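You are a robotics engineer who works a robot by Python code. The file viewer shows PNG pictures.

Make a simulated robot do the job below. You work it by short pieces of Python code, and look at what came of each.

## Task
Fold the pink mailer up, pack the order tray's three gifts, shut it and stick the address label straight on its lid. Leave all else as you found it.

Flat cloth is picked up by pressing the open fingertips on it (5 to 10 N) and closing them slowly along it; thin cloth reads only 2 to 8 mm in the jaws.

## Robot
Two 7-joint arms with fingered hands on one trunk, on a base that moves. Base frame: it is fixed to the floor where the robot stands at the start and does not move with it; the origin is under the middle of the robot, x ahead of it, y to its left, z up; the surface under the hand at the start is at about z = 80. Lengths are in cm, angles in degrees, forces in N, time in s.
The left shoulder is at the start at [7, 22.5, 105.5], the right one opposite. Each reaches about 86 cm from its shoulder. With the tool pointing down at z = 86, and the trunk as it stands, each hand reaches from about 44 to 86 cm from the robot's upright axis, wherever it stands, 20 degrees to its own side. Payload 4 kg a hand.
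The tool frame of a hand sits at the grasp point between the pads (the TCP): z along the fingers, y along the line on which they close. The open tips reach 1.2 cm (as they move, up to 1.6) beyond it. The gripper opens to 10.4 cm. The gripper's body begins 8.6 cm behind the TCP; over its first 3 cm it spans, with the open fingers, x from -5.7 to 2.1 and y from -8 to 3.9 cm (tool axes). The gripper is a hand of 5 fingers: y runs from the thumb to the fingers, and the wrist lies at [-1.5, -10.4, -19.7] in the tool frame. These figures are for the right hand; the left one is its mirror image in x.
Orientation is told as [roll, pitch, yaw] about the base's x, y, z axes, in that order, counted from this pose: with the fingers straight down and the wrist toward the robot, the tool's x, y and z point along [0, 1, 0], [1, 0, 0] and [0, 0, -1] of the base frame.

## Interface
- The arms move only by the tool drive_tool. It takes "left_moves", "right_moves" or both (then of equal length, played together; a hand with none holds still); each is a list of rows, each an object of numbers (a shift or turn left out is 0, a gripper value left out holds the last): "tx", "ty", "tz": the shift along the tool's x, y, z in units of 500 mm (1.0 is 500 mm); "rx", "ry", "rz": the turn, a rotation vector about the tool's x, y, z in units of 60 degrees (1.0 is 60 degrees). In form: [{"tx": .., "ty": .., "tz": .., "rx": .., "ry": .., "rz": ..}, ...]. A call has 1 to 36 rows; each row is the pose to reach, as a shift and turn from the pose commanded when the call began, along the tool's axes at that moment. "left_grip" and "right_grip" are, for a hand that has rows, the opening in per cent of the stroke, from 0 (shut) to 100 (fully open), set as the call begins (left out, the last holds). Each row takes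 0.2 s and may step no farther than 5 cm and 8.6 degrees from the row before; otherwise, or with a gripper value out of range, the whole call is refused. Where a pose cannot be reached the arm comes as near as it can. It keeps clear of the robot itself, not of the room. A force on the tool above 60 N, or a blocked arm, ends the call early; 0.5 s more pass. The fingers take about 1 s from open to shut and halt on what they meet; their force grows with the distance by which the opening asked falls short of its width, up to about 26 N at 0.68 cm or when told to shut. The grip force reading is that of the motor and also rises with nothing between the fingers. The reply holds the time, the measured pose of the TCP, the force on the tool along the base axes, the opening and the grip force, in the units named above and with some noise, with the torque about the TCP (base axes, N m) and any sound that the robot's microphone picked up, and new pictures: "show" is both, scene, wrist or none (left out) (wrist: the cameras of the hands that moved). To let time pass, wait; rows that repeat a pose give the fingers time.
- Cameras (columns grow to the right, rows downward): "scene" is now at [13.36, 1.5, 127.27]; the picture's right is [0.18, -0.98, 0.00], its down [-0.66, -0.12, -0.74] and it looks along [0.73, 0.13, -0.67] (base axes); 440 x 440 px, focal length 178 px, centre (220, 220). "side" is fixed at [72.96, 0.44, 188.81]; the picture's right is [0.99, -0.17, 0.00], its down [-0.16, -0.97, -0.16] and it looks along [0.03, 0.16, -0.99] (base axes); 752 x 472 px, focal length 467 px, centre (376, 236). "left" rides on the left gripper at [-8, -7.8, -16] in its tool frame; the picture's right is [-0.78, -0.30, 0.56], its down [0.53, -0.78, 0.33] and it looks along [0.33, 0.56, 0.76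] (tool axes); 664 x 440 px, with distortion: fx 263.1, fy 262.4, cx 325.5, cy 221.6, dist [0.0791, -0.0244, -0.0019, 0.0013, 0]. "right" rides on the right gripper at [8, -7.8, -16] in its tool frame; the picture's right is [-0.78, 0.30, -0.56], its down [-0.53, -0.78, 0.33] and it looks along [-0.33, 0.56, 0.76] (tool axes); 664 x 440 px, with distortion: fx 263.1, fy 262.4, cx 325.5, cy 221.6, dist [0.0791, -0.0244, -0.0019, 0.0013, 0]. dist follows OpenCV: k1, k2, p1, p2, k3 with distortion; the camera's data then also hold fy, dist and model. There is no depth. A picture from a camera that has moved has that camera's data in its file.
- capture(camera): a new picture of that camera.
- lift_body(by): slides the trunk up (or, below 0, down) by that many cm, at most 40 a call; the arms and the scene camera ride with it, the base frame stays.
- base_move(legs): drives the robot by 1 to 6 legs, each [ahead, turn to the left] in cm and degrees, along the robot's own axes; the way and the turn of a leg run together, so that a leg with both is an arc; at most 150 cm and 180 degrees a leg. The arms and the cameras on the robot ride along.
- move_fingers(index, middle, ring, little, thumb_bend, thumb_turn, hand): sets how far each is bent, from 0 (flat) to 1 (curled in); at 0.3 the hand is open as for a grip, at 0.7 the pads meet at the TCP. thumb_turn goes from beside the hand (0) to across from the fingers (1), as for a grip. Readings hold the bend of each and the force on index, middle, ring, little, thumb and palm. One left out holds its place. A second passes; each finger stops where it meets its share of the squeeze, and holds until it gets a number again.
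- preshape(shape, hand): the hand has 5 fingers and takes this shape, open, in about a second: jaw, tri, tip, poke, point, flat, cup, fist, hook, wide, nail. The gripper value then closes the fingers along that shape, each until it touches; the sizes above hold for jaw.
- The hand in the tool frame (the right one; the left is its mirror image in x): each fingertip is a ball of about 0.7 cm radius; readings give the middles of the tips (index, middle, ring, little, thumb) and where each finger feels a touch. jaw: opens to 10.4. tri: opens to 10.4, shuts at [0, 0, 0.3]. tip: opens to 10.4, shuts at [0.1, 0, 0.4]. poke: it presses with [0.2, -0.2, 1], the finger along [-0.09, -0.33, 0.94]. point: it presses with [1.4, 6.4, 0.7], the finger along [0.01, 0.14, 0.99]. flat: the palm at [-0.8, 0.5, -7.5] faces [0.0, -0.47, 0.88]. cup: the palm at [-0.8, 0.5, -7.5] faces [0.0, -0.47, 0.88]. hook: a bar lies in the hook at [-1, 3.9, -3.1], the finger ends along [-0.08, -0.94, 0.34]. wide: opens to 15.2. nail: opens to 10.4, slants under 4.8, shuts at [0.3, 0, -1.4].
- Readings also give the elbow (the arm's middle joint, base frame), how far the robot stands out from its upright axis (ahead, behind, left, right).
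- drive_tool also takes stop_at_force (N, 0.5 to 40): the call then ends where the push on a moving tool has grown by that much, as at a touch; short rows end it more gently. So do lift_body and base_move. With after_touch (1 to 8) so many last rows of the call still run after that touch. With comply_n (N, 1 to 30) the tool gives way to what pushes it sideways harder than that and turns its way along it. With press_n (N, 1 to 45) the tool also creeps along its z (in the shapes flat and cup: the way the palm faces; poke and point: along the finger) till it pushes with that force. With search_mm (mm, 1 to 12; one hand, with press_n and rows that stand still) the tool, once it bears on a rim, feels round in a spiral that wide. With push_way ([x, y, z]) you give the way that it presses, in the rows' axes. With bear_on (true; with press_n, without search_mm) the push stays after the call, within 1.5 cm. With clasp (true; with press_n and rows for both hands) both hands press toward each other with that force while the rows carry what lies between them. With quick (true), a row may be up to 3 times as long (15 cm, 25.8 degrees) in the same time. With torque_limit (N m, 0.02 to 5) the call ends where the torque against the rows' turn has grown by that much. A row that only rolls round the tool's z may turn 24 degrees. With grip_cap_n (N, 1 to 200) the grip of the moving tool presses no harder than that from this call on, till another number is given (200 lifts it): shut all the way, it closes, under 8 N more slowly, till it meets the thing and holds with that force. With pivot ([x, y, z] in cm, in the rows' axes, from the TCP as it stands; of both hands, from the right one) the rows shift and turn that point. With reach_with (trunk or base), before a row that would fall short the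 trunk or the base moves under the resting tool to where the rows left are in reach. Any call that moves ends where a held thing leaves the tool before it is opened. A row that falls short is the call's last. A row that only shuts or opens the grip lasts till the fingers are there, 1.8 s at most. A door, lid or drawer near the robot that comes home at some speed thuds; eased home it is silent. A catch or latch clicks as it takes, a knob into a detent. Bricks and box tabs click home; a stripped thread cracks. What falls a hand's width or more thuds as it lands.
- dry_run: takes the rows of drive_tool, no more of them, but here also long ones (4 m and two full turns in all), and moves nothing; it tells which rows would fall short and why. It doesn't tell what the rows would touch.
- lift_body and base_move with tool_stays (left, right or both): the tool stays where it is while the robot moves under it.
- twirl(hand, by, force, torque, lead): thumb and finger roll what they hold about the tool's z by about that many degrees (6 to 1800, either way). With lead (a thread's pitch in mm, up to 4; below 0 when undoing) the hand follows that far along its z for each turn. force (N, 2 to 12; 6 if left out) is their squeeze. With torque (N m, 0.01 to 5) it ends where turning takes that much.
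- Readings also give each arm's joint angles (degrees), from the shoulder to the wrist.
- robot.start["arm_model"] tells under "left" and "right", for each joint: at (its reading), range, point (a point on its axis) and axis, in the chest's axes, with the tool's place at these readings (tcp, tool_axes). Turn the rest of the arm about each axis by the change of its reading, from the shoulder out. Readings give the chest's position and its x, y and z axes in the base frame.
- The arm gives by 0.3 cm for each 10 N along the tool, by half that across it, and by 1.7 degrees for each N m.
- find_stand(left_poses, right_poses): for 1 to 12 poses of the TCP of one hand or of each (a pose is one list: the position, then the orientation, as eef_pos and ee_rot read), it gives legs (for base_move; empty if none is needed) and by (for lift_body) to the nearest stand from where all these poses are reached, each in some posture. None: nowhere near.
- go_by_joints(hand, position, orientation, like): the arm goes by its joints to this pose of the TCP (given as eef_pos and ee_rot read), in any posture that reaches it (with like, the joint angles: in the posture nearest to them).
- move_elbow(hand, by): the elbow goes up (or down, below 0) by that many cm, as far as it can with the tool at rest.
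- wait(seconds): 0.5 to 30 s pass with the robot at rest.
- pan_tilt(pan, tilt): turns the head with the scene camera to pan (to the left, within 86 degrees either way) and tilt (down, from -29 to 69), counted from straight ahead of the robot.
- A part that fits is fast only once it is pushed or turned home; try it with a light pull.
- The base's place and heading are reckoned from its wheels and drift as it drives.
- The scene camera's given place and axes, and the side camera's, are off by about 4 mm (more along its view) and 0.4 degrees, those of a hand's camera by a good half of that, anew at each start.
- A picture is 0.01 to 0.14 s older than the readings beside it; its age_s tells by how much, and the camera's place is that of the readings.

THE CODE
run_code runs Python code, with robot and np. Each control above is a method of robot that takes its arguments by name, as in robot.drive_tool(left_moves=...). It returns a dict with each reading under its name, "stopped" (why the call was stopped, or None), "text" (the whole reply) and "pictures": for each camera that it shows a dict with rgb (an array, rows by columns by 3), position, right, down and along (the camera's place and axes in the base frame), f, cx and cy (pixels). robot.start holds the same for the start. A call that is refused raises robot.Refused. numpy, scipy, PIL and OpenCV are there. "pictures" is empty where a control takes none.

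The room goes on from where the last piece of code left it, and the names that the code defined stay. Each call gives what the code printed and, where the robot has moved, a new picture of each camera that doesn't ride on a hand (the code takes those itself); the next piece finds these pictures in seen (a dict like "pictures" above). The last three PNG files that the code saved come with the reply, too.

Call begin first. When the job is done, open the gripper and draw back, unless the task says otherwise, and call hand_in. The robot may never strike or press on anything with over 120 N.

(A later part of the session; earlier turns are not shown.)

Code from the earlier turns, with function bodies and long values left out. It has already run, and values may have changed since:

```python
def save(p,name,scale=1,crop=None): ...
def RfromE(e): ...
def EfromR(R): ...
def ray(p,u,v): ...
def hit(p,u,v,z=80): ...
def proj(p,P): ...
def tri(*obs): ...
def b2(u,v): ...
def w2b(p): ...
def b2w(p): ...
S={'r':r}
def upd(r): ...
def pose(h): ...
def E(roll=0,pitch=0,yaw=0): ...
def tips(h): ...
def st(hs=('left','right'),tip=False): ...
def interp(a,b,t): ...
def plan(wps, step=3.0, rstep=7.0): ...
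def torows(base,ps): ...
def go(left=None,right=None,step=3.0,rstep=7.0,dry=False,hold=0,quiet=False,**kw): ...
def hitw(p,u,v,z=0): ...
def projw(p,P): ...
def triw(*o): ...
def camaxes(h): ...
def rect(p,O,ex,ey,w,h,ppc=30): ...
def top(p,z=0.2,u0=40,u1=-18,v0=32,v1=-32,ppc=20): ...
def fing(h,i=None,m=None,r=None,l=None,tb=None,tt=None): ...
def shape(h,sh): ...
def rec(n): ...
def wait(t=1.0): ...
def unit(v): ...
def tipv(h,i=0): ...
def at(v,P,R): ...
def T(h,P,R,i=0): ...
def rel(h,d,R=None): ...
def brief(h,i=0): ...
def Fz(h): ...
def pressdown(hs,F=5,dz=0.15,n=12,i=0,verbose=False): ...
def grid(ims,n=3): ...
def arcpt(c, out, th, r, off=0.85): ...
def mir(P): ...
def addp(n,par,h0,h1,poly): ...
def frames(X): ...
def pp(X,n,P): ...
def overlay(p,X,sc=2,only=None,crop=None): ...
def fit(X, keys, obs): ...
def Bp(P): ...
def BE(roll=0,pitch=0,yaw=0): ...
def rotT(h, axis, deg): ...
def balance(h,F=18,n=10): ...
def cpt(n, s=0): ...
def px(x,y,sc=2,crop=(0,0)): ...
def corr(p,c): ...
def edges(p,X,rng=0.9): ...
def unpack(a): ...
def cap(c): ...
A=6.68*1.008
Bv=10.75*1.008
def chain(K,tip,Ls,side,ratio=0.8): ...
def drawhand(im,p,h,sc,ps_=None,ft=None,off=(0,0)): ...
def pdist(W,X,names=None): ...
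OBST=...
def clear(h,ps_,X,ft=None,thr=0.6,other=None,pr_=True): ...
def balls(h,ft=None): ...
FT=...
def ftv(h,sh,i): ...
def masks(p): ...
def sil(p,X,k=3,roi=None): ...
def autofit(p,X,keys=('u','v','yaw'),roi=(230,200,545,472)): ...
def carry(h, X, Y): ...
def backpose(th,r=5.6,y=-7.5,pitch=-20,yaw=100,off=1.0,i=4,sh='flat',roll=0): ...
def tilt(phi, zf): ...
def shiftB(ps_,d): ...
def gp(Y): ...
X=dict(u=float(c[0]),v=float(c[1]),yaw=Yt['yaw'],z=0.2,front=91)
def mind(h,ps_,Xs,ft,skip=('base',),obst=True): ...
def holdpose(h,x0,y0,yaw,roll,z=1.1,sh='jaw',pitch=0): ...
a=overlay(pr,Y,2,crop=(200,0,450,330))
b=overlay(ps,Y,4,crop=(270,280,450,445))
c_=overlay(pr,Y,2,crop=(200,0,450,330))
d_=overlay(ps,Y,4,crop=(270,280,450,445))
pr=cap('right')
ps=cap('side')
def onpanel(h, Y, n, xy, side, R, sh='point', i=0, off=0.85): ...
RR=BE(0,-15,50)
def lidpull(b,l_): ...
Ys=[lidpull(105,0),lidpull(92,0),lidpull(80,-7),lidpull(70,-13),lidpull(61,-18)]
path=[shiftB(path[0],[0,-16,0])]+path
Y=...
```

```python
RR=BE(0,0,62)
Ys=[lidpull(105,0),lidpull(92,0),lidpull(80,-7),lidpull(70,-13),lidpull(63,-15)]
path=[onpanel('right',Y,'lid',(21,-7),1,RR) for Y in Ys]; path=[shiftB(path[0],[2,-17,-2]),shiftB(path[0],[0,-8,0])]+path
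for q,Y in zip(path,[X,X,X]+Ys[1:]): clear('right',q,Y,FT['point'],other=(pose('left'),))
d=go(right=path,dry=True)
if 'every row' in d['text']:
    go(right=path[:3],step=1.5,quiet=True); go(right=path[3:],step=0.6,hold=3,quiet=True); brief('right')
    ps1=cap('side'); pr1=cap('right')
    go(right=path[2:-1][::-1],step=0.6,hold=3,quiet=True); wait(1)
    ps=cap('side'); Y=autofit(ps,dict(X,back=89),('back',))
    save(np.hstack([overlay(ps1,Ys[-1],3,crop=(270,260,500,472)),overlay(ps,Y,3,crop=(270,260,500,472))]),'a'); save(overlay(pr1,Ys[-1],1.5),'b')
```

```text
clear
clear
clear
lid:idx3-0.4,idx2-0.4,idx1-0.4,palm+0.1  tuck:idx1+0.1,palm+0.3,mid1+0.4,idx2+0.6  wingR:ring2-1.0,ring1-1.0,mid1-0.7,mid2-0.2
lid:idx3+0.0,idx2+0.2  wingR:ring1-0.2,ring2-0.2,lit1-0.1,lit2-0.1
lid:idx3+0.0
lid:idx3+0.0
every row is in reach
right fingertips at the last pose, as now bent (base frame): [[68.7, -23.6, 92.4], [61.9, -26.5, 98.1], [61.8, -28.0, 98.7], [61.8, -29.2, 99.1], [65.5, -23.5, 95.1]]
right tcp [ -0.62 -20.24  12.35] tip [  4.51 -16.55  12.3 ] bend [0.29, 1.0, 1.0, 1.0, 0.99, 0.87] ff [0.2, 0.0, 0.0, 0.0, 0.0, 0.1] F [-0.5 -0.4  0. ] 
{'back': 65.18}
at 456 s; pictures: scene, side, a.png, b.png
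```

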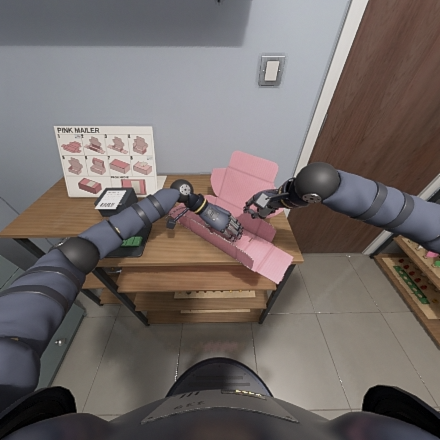

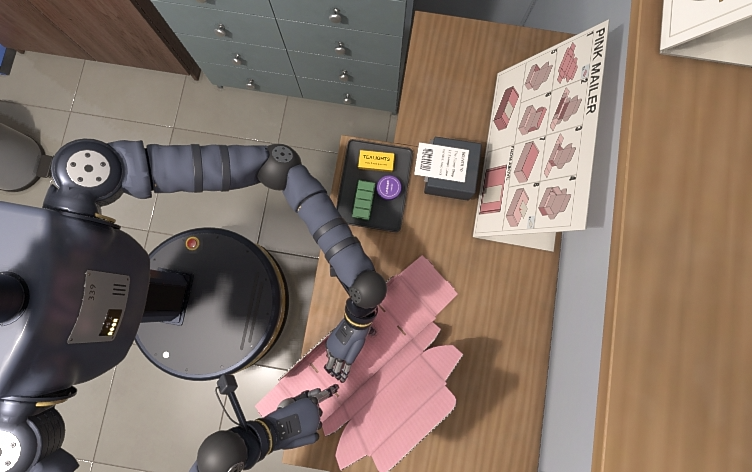

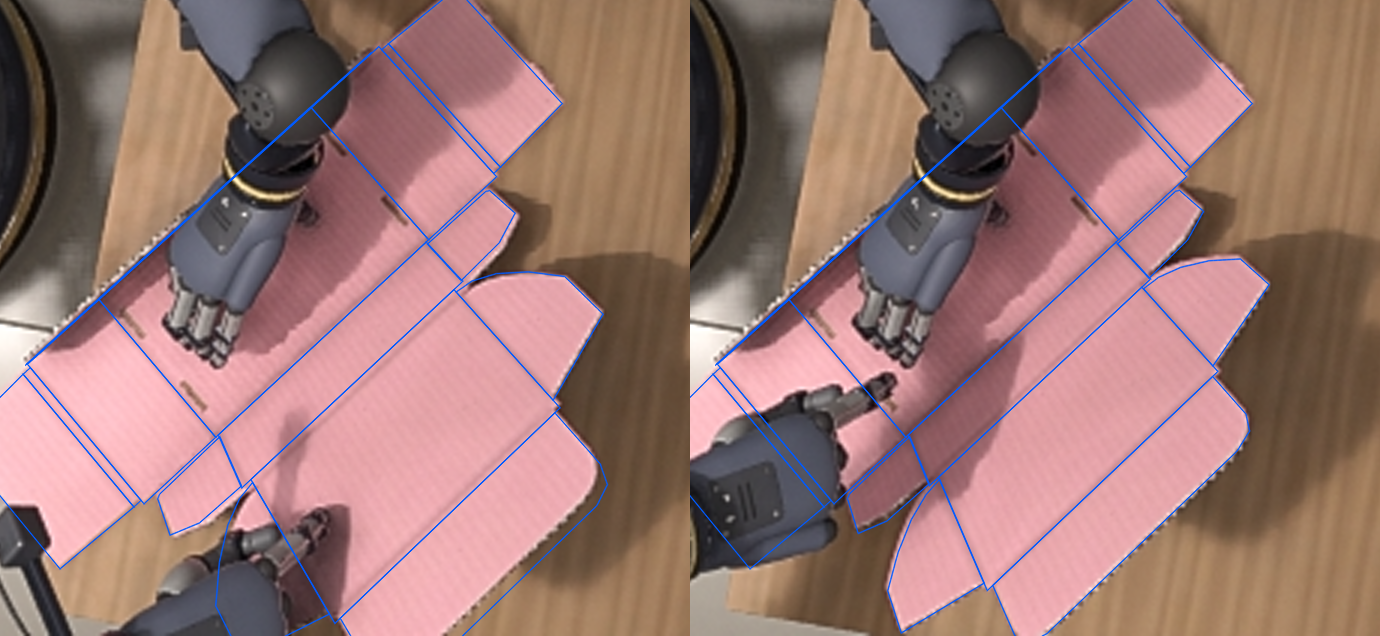

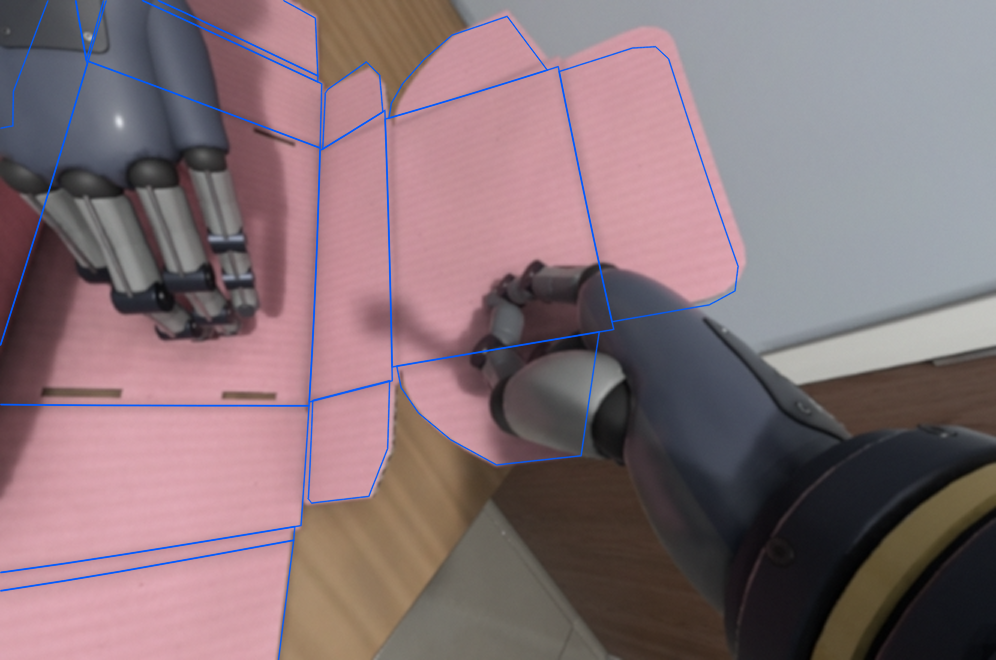

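```python
X['back']=65
go(right=[path[1],path[0]],step=2,quiet=True)
shape('right','flat'); wait(1)
P50=backpose(50,r=5.3); rp=[shiftB(P50,[0,-22,6]),shiftB(P50,[0,-20,0]),P50]
for a_,b_ in zip([pose('right')]+rp[:-1],rp):
    for t in (0.33,0.66,1): clear('right',interp(a_,b_,t),X,FT['flat'])
go(right=rp,step=1.5,quiet=True)
go(right=[backpose(t,r=5.3) for t in (65,80,95,110,120)],step=0.6,hold=2,quiet=True); brief('right',4)
go(right=backpose(126,r=5.3),step=0.3,hold=3,quiet=True); brief('right',4)
go(right=backpose(129,r=5.3),step=0.3,hold=3,quiet=True); brief('right',4); brief('left')
go(right=[backpose(t,r=5.3) for t in (115,100,85,70)],step=0.4,hold=3,quiet=True); wait(1)
pr=cap('right'); ps=cap('side'); Y=autofit(ps,dict(X,back=88),('back',))
save(np.hstack([overlay(pr,Y,2,crop=(200,0,450,330)),overlay(ps,Y,4,crop=(270,280,470,445))]),'a')
```

```text
clear
clear
clear
clear
clear
clear
clear
clear
clear
right tcp [ -1.26 -16.55  -1.03] tip [ -2.82 -11.43   5.38] bend [0.0, 0.0, 0.0, 0.0, 0.72, 0.0] ff [0.1, 0.0, 0.1, 0.0, 2.5, 0.0] F [ 2.5 -0.5  0.8] 
right tcp [ -1.34 -16.17  -1.1 ] tip [ -2.69 -11.15   5.44] bend [0.0, 0.0, 0.0, 0.0, 0.71, 0.0] ff [0.0, 0.1, 0.0, 0.0, 7.4, 0.0] F [ 4.2 -6.1  0.8] 
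right tcp [ -1.97 -16.01  -1.35] tip [ -3.12 -11.05   5.17] bend [0.0, 0.0, 0.0, 0.0, 0.74, 0.0] ff [0.1, 0.0, 0.0, 0.1, 10.1, 0.0] F [ 5.5 -8.8  6. ] 
left tcp [-3.04 -2.36  1.44] tip [-6.4  -5.95  0.93] bend [0.37, 0.3, 0.3, 0.3, 0.38, 0.98] ff [11.9, 0.1, 0.1, 0.7, 7.6, 2.2] F [-1.2  2.8 17.9] 
{'back': 91.09}
at 481 s; pictures: scene, side, a.png
```

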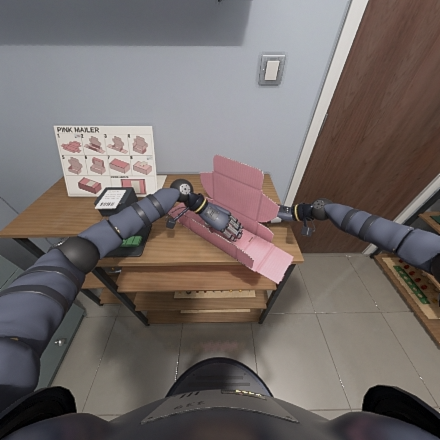

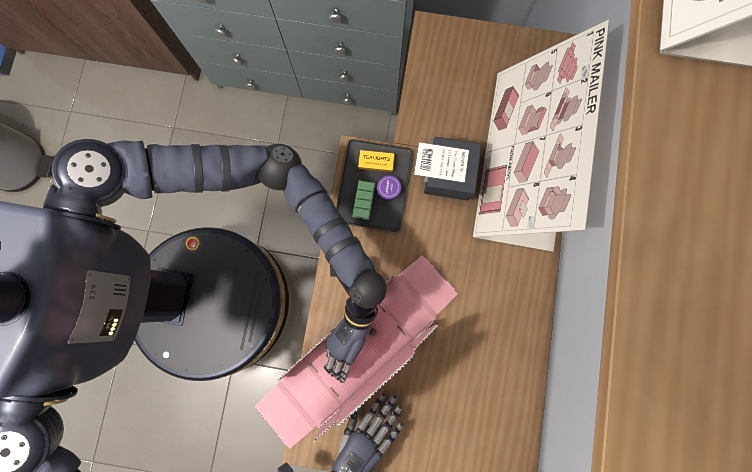

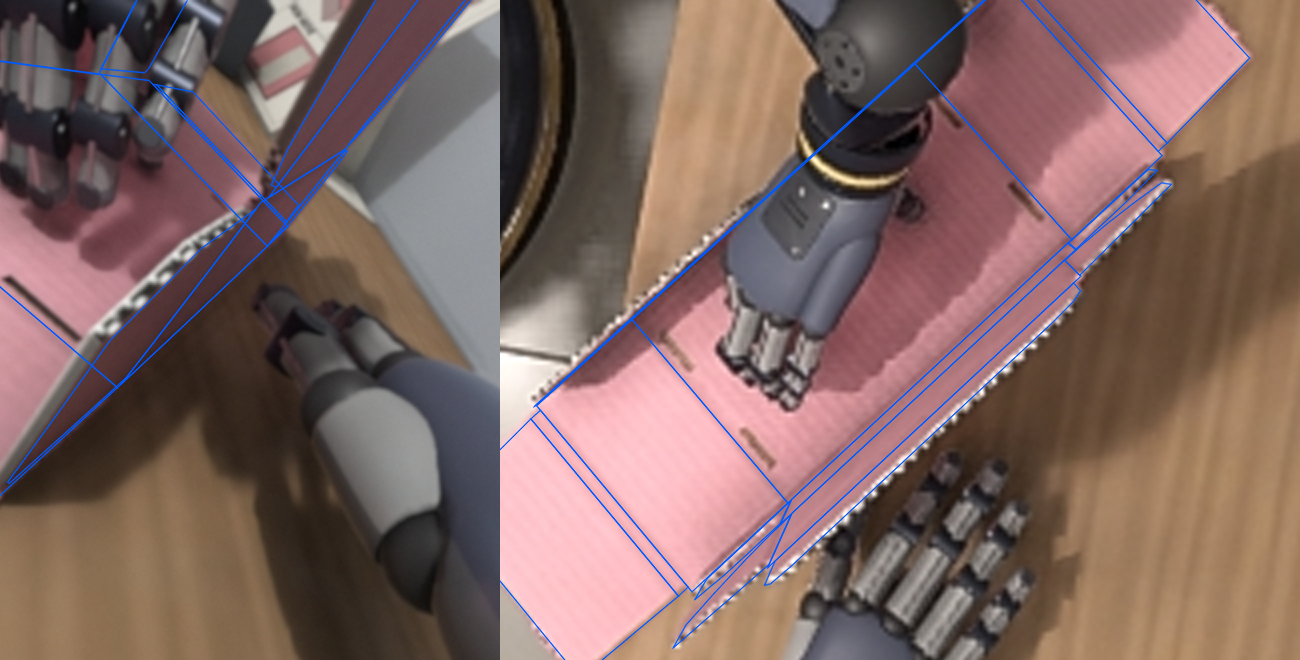

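```python
X['back']=91
go(right=[shiftB(pose('right'),[1,-14,3]),shiftB(pose('right'),[0,-21,8])],step=2,quiet=True)
shape('right','point')
go(left=rel('left',[0,0,1.5]),step=0.5,hold=2,quiet=True)
H=holdpose('left',-1.3,2.5,-90,10,pitch=-1.5); clear('left',H,X,FT['jaw'],thr=1.5)
go(left=[(H[0]+[0,0,1.5],H[1]),(H[0]+[0,0,0.4],H[1])],step=0.8,rstep=4,hold=2,quiet=True)
balance('left',12)
ps=cap('side'); X=autofit(ps,X,('u','v','yaw')); pl=cap('left'); save(overlay(pl,X,2),'a')
def earpath(h,ear,angs,e0,e1,r=4.9,z=2.4,sh='point',off=0.9,i=0):
    sg=1 if ear[-1]=='L' else -1; xs=-1 if ear[3]=='F' else 1; out=[]
    for a in angs:
        t=np.clip(a/120,0,1); e=np.array(e0)*(1-t)+np.array(e1)*t; Y=dict(X,**{ear:a})
        out.append((onpanel(h,Y,ear,(xs*(A+z-0.2),sg*(10.53+r)),-1,BE(*e),sh,i,off),Y))
    return out
def score(h,pa,ft,ear,other=None):
    m=(99,'')
    n,C,r=balls(h,ft); n=np.array(n)
    for q,Y in pa:
        W=C@q[1].T+q[0]; D=pdist(W,Y); D['tab']=W[:,2]
        for k,(lo,hi) in OBST.items():
            if k!='table': D[k]=np.linalg.norm(np.maximum(np.maximum(np.array(lo)-W,W-np.array(hi)),0),axis=1)-0.5
        if other:
            n2,C2,r2=balls(other); P2=pose(other); W2=C2@P2[1].T+P2[0]; D['OTHER']=(np.linalg.norm(W[:,None]-W2[None],axis=-1)-r2[None]).min(1)-1.0
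        for k,d in D.items():
            d=d-r
            if k==ear: d=np.where(n=='idx3',9,np.where(n=='idx2',d+0.8,d))
            j=d.argmin()
            if d[j]<m[0]: m=(round(float(d[j]),2),k+':'+n[j],round(Y.get(ear,0)))
    return m
for ear in ('earFR','earBR'):
    res=[]
    for y0 in (60,75,90,100):
      for y1 in (60,75,90,105):
        for p0,p1 in ((-15,-15),(0,0),(0,-15),(15,0),(15,15),(-15,0)):
            res.append((score('right',earpath('right',ear,(0,30,60,90,122),(0,p0,y0),(0,p1,y1)),FT['point'],ear,'left'),y0,p0,y1,p1))
    res.sort(key=lambda x:-x[0][0]); print(ear); [print('  ',x) for x in res[:7]]
```

```text
base:th3-0.0,idx3+0.1,mid3+0.3,ring3+1.0  table:th3+0.3,idx3+0.5,mid3+0.7,ring3+1.3
left tcp [-1.34  0.17  1.33] tip [-4.92 -3.36  0.91] bend [0.36, 0.3, 0.3, 0.3, 0.38, 0.98] ff [4.9, 0.1, 0.0, 0.1, 5.9, 0.1] F [-0.7 -0.4 10.2] 
{'u': -2.24, 'v': -2.07, 'yaw': -39.07}
earFR
   ((0.7, 'earFR:idx1', 0), 60, -15, 60, -15)
   ((0.7, 'earFR:idx1', 0), 60, -15, 75, -15)
   ((0.7, 'earFR:idx1', 0), 60, -15, 90, -15)
   ((0.39, 'earFR:idx1', 122), 60, -15, 90, 0)
   ((0.38, 'earFR:idx1', 0), 75, -15, 60, -15)
   ((0.38, 'earFR:idx1', 0), 75, -15, 75, -15)
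   ((0.38, 'earFR:idx1', 0), 75, -15, 90, -15)
earBR
   ((0.61, 'earBR:idx1', 0), 100, -15, 60, -15)
   ((0.61, 'earBR:idx1', 0), 100, -15, 75, -15)
   ((0.4, 'earBR:idx1', 0), 90, -15, 60, -15)
   ((0.4, 'earBR:idx1', 0), 90, -15, 75, -15)
   ((0.34, 'earBR:idx1', 122), 90, -15, 60, 0)
   ((0.34, 'earBR:idx1', 122), 100, -15, 60, 0)
   ((0.33, 'earBR:idx1', 0), 100, 0, 60, 0)
at 500 s; pictures: scene, side, a.png
```

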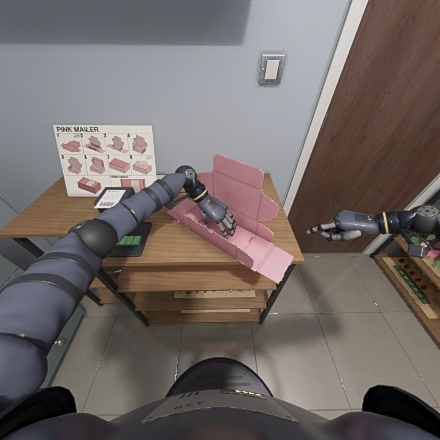

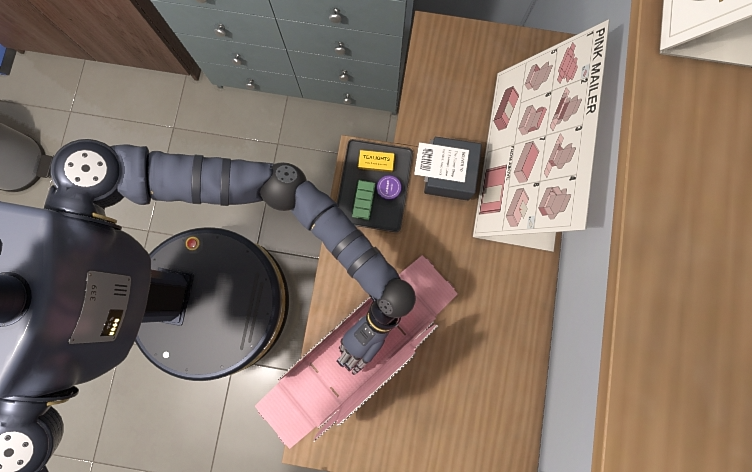

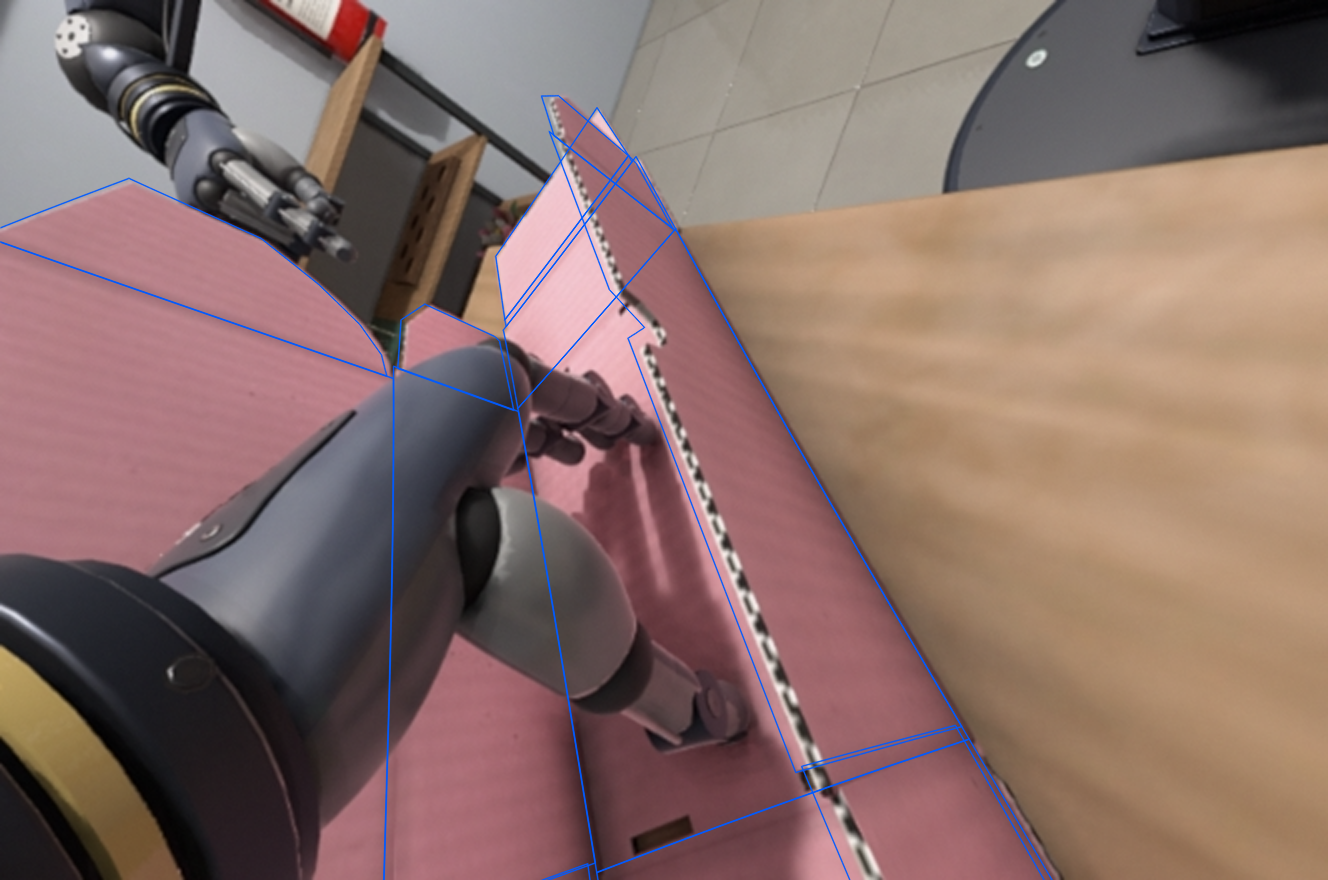

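```python
X['front']=88
pa=earpath('right','earFR',(-20,0,15,30,45,60,75,90,105,120),(0,-15,72),(0,-15,85))
path=[q for q,_ in pa]; pre=[shiftB(path[0],[-1,-6,4])]
for a_,b_ in zip([pose('right')]+pre,pre+path[:1]):
    for t in (0.25,0.5,0.75,1): clear('right',interp(a_,b_,t),X,FT['point'])
d=go(right=pre+path,dry=True)
if 'every row' in d['text']:
    go(right=pre+path[:1],step=1.5,quiet=True); ims=[]
    for a_,b_ in ((1,5),(5,8),(8,10)):
        go(right=path[a_:b_],step=0.5,hold=3,quiet=True); brief('right'); ims.append(overlay(cap('right'),pa[b_-1][1],1))
    go(right=shiftB(path[-1],[0,-6,0]),step=0.5,hold=3,quiet=True)
    pr=cap('right'); ims.append(overlay(pr,dict(X,earFR=90),1)); save(grid(ims,2),'a',1.2)
    ps=cap('side'); save(overlay(ps,dict(X,earFR=90),5,crop=(250,320,400,460)),'b')
```

```text
clear
clear
clear
clear
clear
clear
clear
clear
right hand would fall short: row 7, 8, 9, 10, 11, 12, 13 (row 7: joint 4 at its end (1 is at the shoulder); short by 1.7 cm and 2.0 degrees; another posture of the arm reaches the last pose; with reach_with the robot looks for a place from which the rows are in reach)
right fingertips at the last pose, as now bent (base frame): [[58.4, -10.3, 82.4], [52.1, -16.1, 86.1], [52.5, -17.8, 86.6], [52.9, -18.9, 87.0], [54.9, -11.7, 84.1]]
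at 502 s; pictures: scene, side
```

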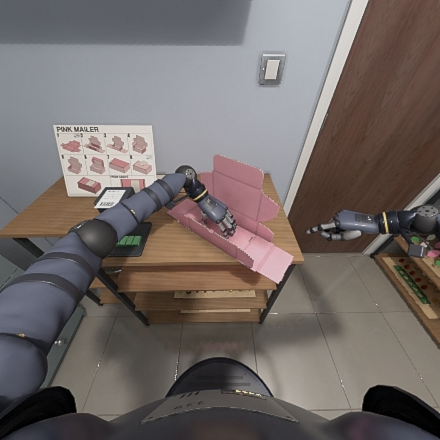

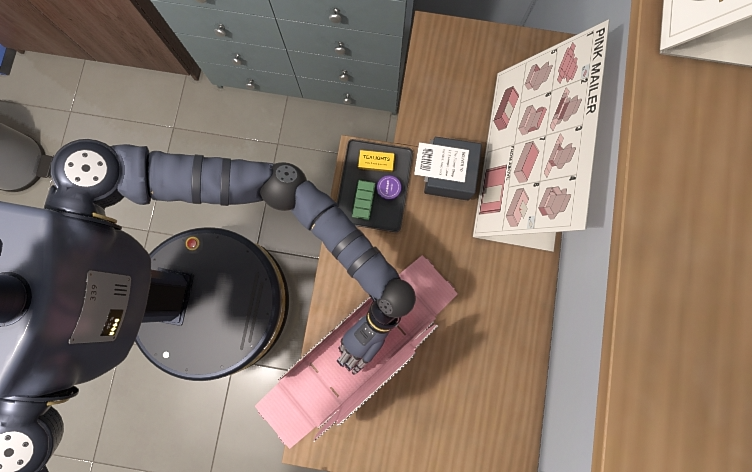

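```python
def foldear(h,ear,e0,e1,pre,amax=120,crop=(250,320,400,460),rest=90,r=4.9,a0=-15):
    sg=1 if ear[-1]=='L' else -1
    pa=earpath(h,ear,(a0,0,15,30,45,60,75,90,105,amax),e0,e1,r=r); path=[q for q,_ in pa]; pre=[shiftB(path[0],d) for d in pre]
    for a_,b_ in zip([pose(h)]+pre,pre+path[:1]):
        for t in (0.25,0.5,0.75,1):
            s_=clear(h,interp(a_,b_,t),X,FT['point'],pr_=False)
            if s_: print('approach',s_)
    print(score(h,pa[1:],FT['point'],ear,'left' if h=='right' else 'right'))
    d=go(**{h:pre+path},dry=True)
    if 'every row' not in d['text']: return
    go(**{h:pre+path[:1]},step=1.5,quiet=True); ims=[]
    for a_,b_ in ((1,5),(5,8),(8,10)):
        go(**{h:path[a_:b_]},step=0.5,hold=3,quiet=True); brief(h); ims.append(overlay(cap(h),pa[b_-1][1],1))
    go(**{h:shiftB(path[-1],[0,6*sg,0])},step=0.5,hold=3,quiet=True)
    X[ear]=rest; ims.append(overlay(cap(h),X,1)); save(grid(ims,2),'a',1.2)
    save(overlay(cap('side'),X,5,crop=crop),'b')
foldear('right','earFR',(0,-15,88),(0,-15,88),[[4,-12,1],[0,-4,0]])
```

```text
(-0.02, 'earFR:idx1', 0)
every row is in reach
right fingertips at the last pose, as now bent (base frame): [[58.4, -10.3, 82.4], [52.5, -16.5, 86.1], [52.9, -18.1, 86.6], [53.4, -19.2, 87.0], [54.9, -11.9, 84.1]]
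right tcp [-17.45 -16.43   0.66] tip [-14.42 -10.95   2.31] bend [0.29, 1.0, 1.0, 1.0, 0.99, 0.87] ff [1.1, 0.1, 0.0, 0.1, 0.0, 0.1] F [-0.9 -0.6  1.1] 
right tcp [-13.86 -15.17   0.93] tip [-10.96  -9.74   2.55] bend [0.29, 1.0, 1.0, 1.0, 0.99, 0.87] ff [0.9, 0.0, 0.0, 0.1, 0.0, 0.0] F [ 0.4 -0.8  0.3] 
right tcp [-12.45 -13.19   0.84] tip [-9.46 -7.73  2.49] bend [0.29, 1.0, 1.0, 1.0, 0.99, 0.87] ff [1.0, 0.0, 0.0, 0.0, 0.0, 0.0] F [-0.3 -1.2  0.3]
at 524 s; pictures: scene, side, a.png, b.png
```

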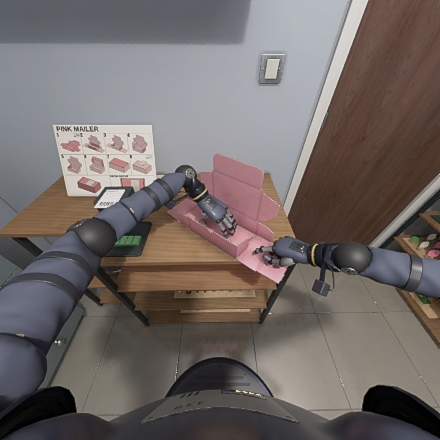

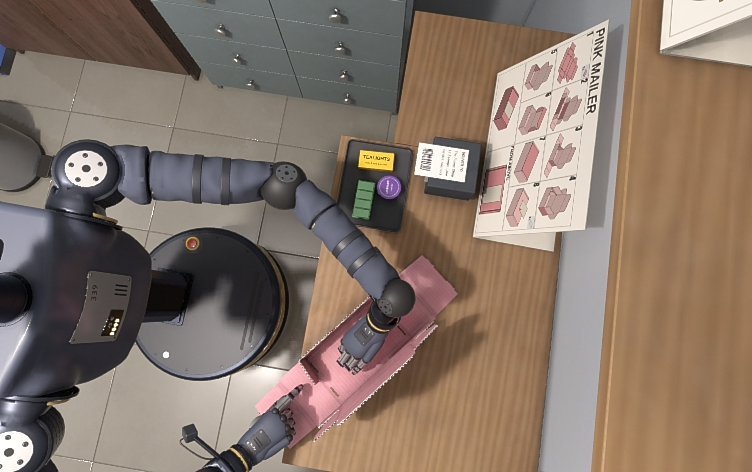

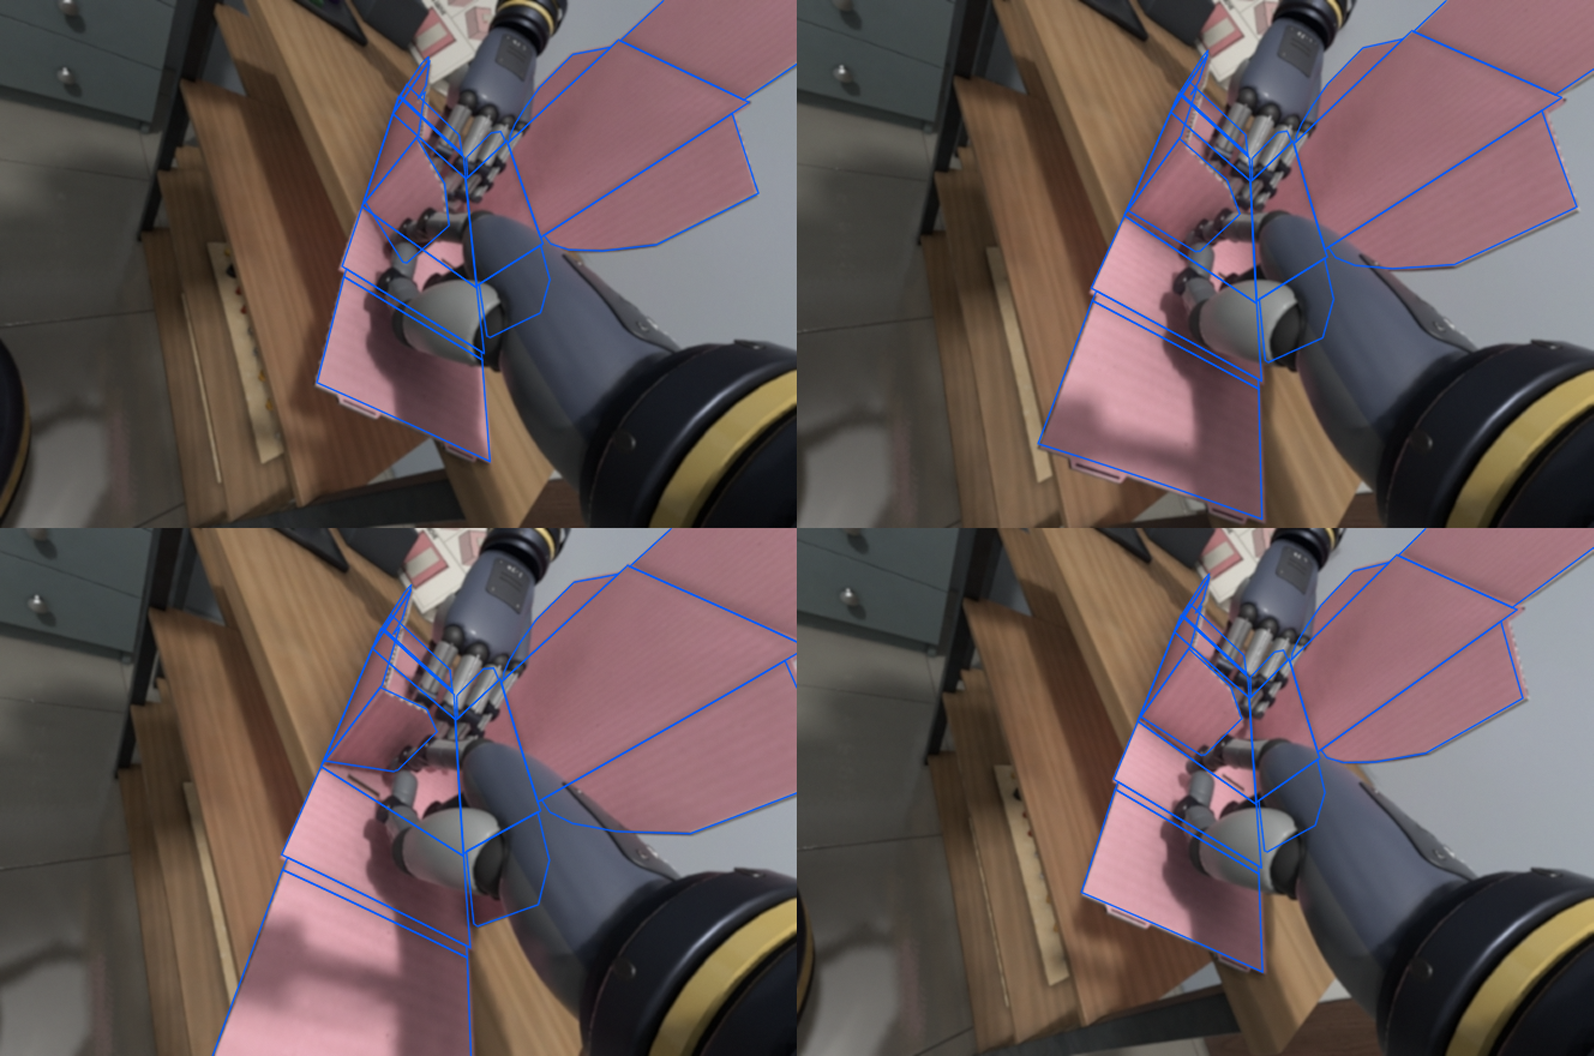

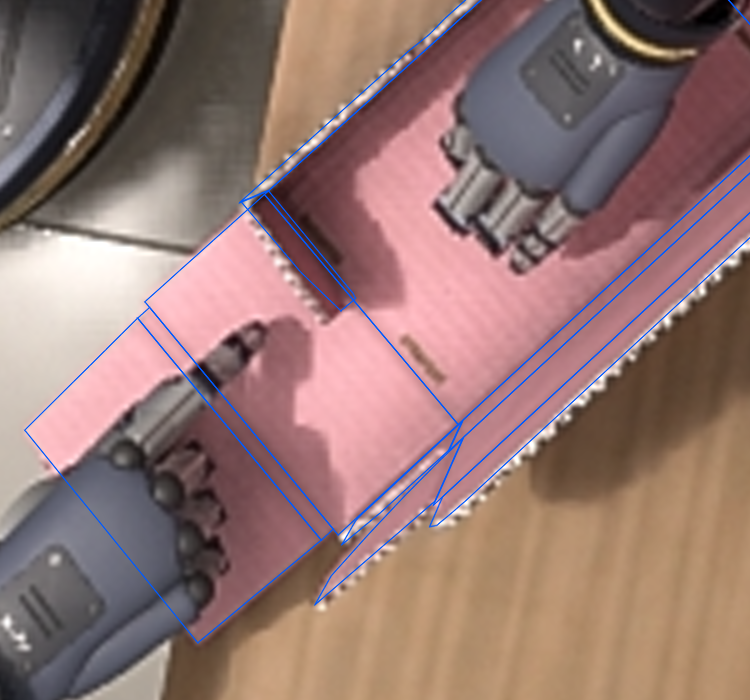

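```python
def repush(h,ear,e,amax,a0=75):
    sg=1 if ear[-1]=='L' else -1
    path=[q for q,_ in earpath(h,ear,(a0,90,105,amax-6,amax),e,e)]
    go(**{h:path[:-1]},step=0.7,quiet=True); go(**{h:path[-1]},step=0.3,hold=3,quiet=True); brief(h)
    go(**{h:shiftB(path[-1],[0,6.5*sg,0])},step=0.5,hold=3,quiet=True)
repush('right','earFR',(0,-15,88),127)
X['earFR']=90; save(overlay(cap('side'),X,6,crop=(280,340,370,430)),'c')
foldear('right','earBR',(0,-15,98),(0,-15,72),[[-6,-8,0],[0,-7,0]],amax=127)
```

```text
right tcp [-12.45 -12.59   0.9 ] tip [-9.57 -7.11  2.48] bend [0.28, 1.0, 1.0, 1.0, 0.99, 0.87] ff [0.9, 0.0, 0.1, 0.0, 0.0, 0.0] F [ 0.4 -1.  -0.1] 
(0.57, 'earBR:idx1', 0)
every row is in reach
right fingertips at the last pose, as now bent (base frame): [[61.0, -13.8, 82.3], [53.6, -18.1, 86.0], [53.6, -19.7, 86.5], [53.8, -20.9, 86.8], [57.3, -14.5, 84.0]]
right tcp [-11.62 -21.56   0.59] tip [ -8.74 -16.09   2.2 ] bend [0.29, 1.0, 1.0, 1.0, 0.99, 0.87] ff [0.9, 0.1, 0.0, 0.0, 0.1, 0.0] F [ 0.3 -0.1  0.1] 
right tcp [-11.62 -16.91   0.65] tip [ -7.88 -11.98   2.24] bend [0.29, 1.0, 1.0, 1.0, 0.99, 0.87] ff [0.7, 0.0, 0.1, 0.0, 0.0, 0.0] F [-0.7 -0.4  0.5] 
right tcp [-10.26 -14.37   0.75] tip [ -6.1  -10.03   2.32] bend [0.3, 1.0, 1.0, 1.0, 0.99, 0.87] ff [0.9, 0.0, 0.1, 0.0, 0.0, 0.0] F [-0.7 -0.8 -0.6]
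at 552 s; pictures: scene, side, c.png, a.png, b.png
```

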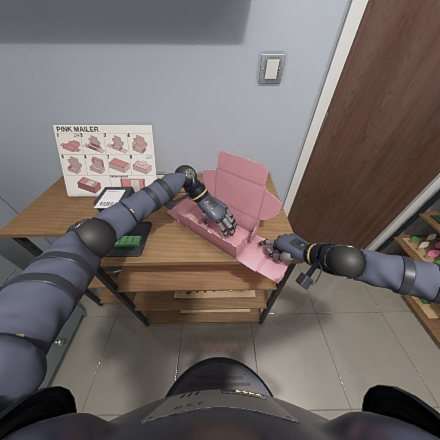

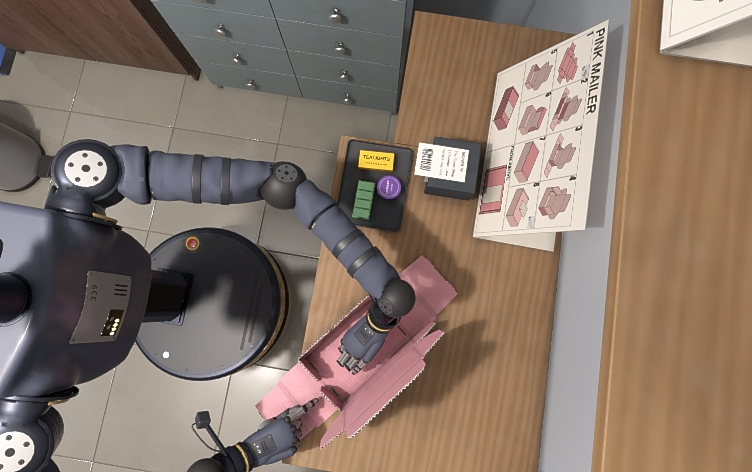

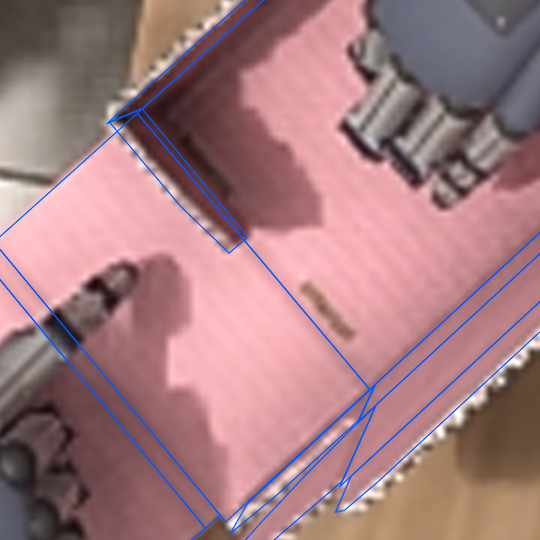

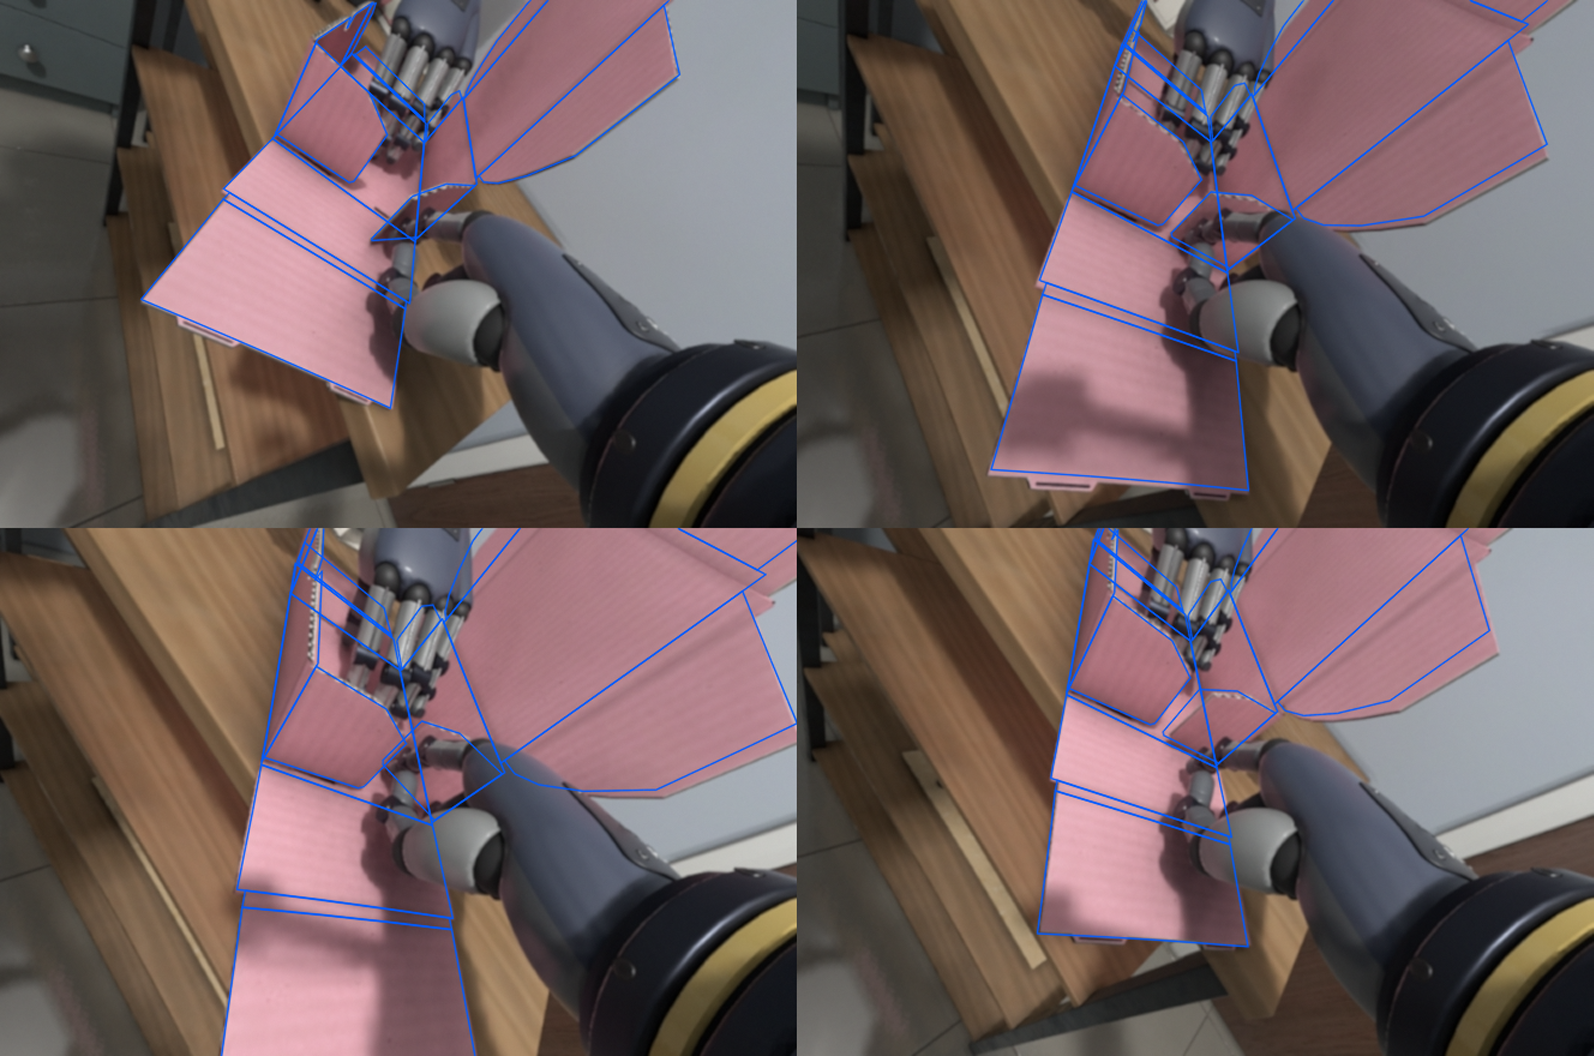

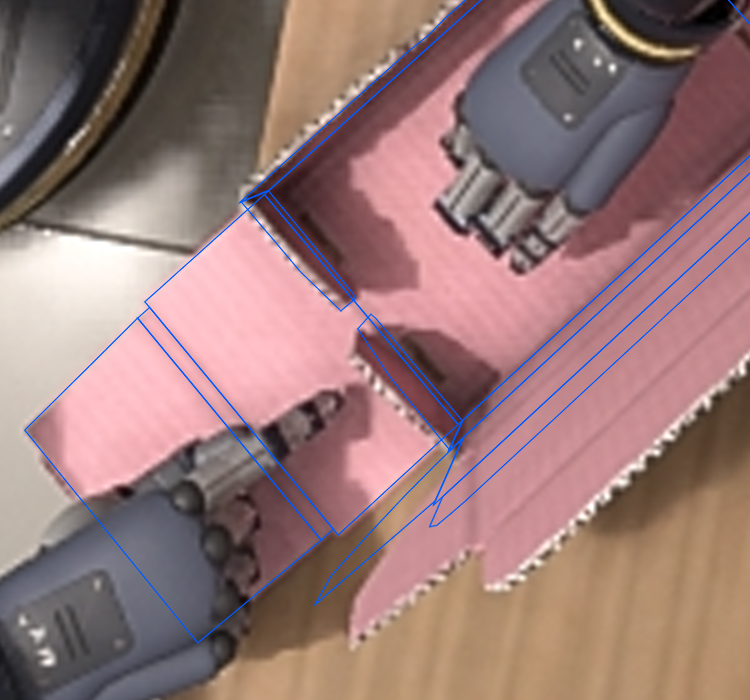

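```python
go(right=shiftB(pose('right'),[-2,-13,3]),step=1.5,quiet=True)
shape('right','flat')
go(left=rel('left',[0,0,1.5]),step=0.5,hold=2,quiet=True)
go(left=(None,None),left_grip=70,hold=3,quiet=True); FT['jaw70']=S['r']['left_fingertips']; FT['jaw70']=(np.array(FT['jaw70'])*[-1,1,1]).tolist(); print(FT['jaw70'])
ps=cap('side'); X=autofit(ps,dict(X,back=83,earBR=84,earFR=88),('u','v','yaw','back'))
H=holdpose('left',-1.3,4.8,-90,5,pitch=-1,sh='jaw70'); clear('left',H,X,FT['jaw70'],thr=1.5)
go(left=[(H[0]+[0,0,1.5],H[1]),(H[0]+[0,0,0.4],H[1])],step=0.8,rstep=4,hold=2,quiet=True)
balance('left',16)
def SZ(sd,s_,z,x=0): sg=1 if sd=='L' else -1; return Bp([x,sg*(Bv-s_),z])
def polar(th,rho): t=np.radians(th); return -rho*np.cos(t),0.2+rho*np.sin(t)
def sweep(th,rho=11.5,x=None):
    pit=np.interp(th,[0,40,90,130],[-30,-28,-15,0]); xx=np.interp(th,[0,30,60],[-3.5,-3,-1]) if x is None else x
    return at(ftv('right','flat',1),SZ('R',*polar(th,rho),xx),BE(0,pit,90))
for th,ph,be in [(-14,0,0),(-4,0,0),(20,17,20),(45,33,40),(70,52,50),(90,70,55),(115,90,62)]:
    print(th,end=' '); clear('right',sweep(th),dict(X,sideR=ph,spineR=be/2,innerR=be/2),FT['flat'],other=(pose('left'),))
pre=[shiftB(sweep(-14),[0,-9,5]),shiftB(sweep(-14),[0,-7,0])]
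for t in (0.25,0.5,0.75,1): clear('right',interp(pose('right'),pre[0],t),X,FT['flat'])
go(right=pre+[sweep(t) for t in (-14,0,30,60,90,115,130)],dry=True)
save(overlay(cap('side'),X,4,crop=(240,240,470,472)),'a')
```

```text
[[0.63, 4.3, 0.46], [-1.07, 4.42, 0.42], [-2.71, 4.43, 0.0], [-4.18, 4.34, -1.3], [-0.02, -4.38, 0.32]]
{'u': -2.33, 'v': -2.04, 'yaw': -39.09, 'back': 84.28}
base:th3+0.0,idx3+0.0,mid3+0.2,ring3+0.8  sideL:th3+1.0  table:th3+0.4,idx3+0.4,mid3+0.6,ring3+1.1
left tcp [-0.35  2.17  1.37] tip [-3.48 -0.75  1.11] bend [0.43, 0.42, 0.42, 0.43, 0.41, 0.99] ff [1.5, 0.1, 0.1, 0.1, 9.1, 0.1] F [-0.1  0.2 10.8] 
-14 clear
-4 innerR:ring3-0.8,ring2-0.8,idx3-0.7,idx2-0.7
20 innerR:mid3-0.0,ring3+0.6
45 innerR:mid3-0.2
70 innerR:mid3-0.5,ring3+0.4
90 innerR:mid3-0.4,ring3+0.5
115 innerR:mid3-0.5,ring3+0.1,idx3+0.2
clear
clear
clear
clear
right hand would fall short: row 15 (row 15: the arm can't take that pose from this posture; short by 1.9 cm and 2.0 degrees; another posture of the arm reaches the last pose; with reach_with the robot looks for a place from which the rows are in reach)
right fingertips at the last pose, as now bent (base frame): [[61.3, -7.1, 89.5], [63.4, -8.5, 89.1], [63.9, -10.8, 89.5], [63.2, -13.8, 90.7], [56.4, -6.7, 91.8]]
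at 570 s; pictures: scene, side, a.png
```

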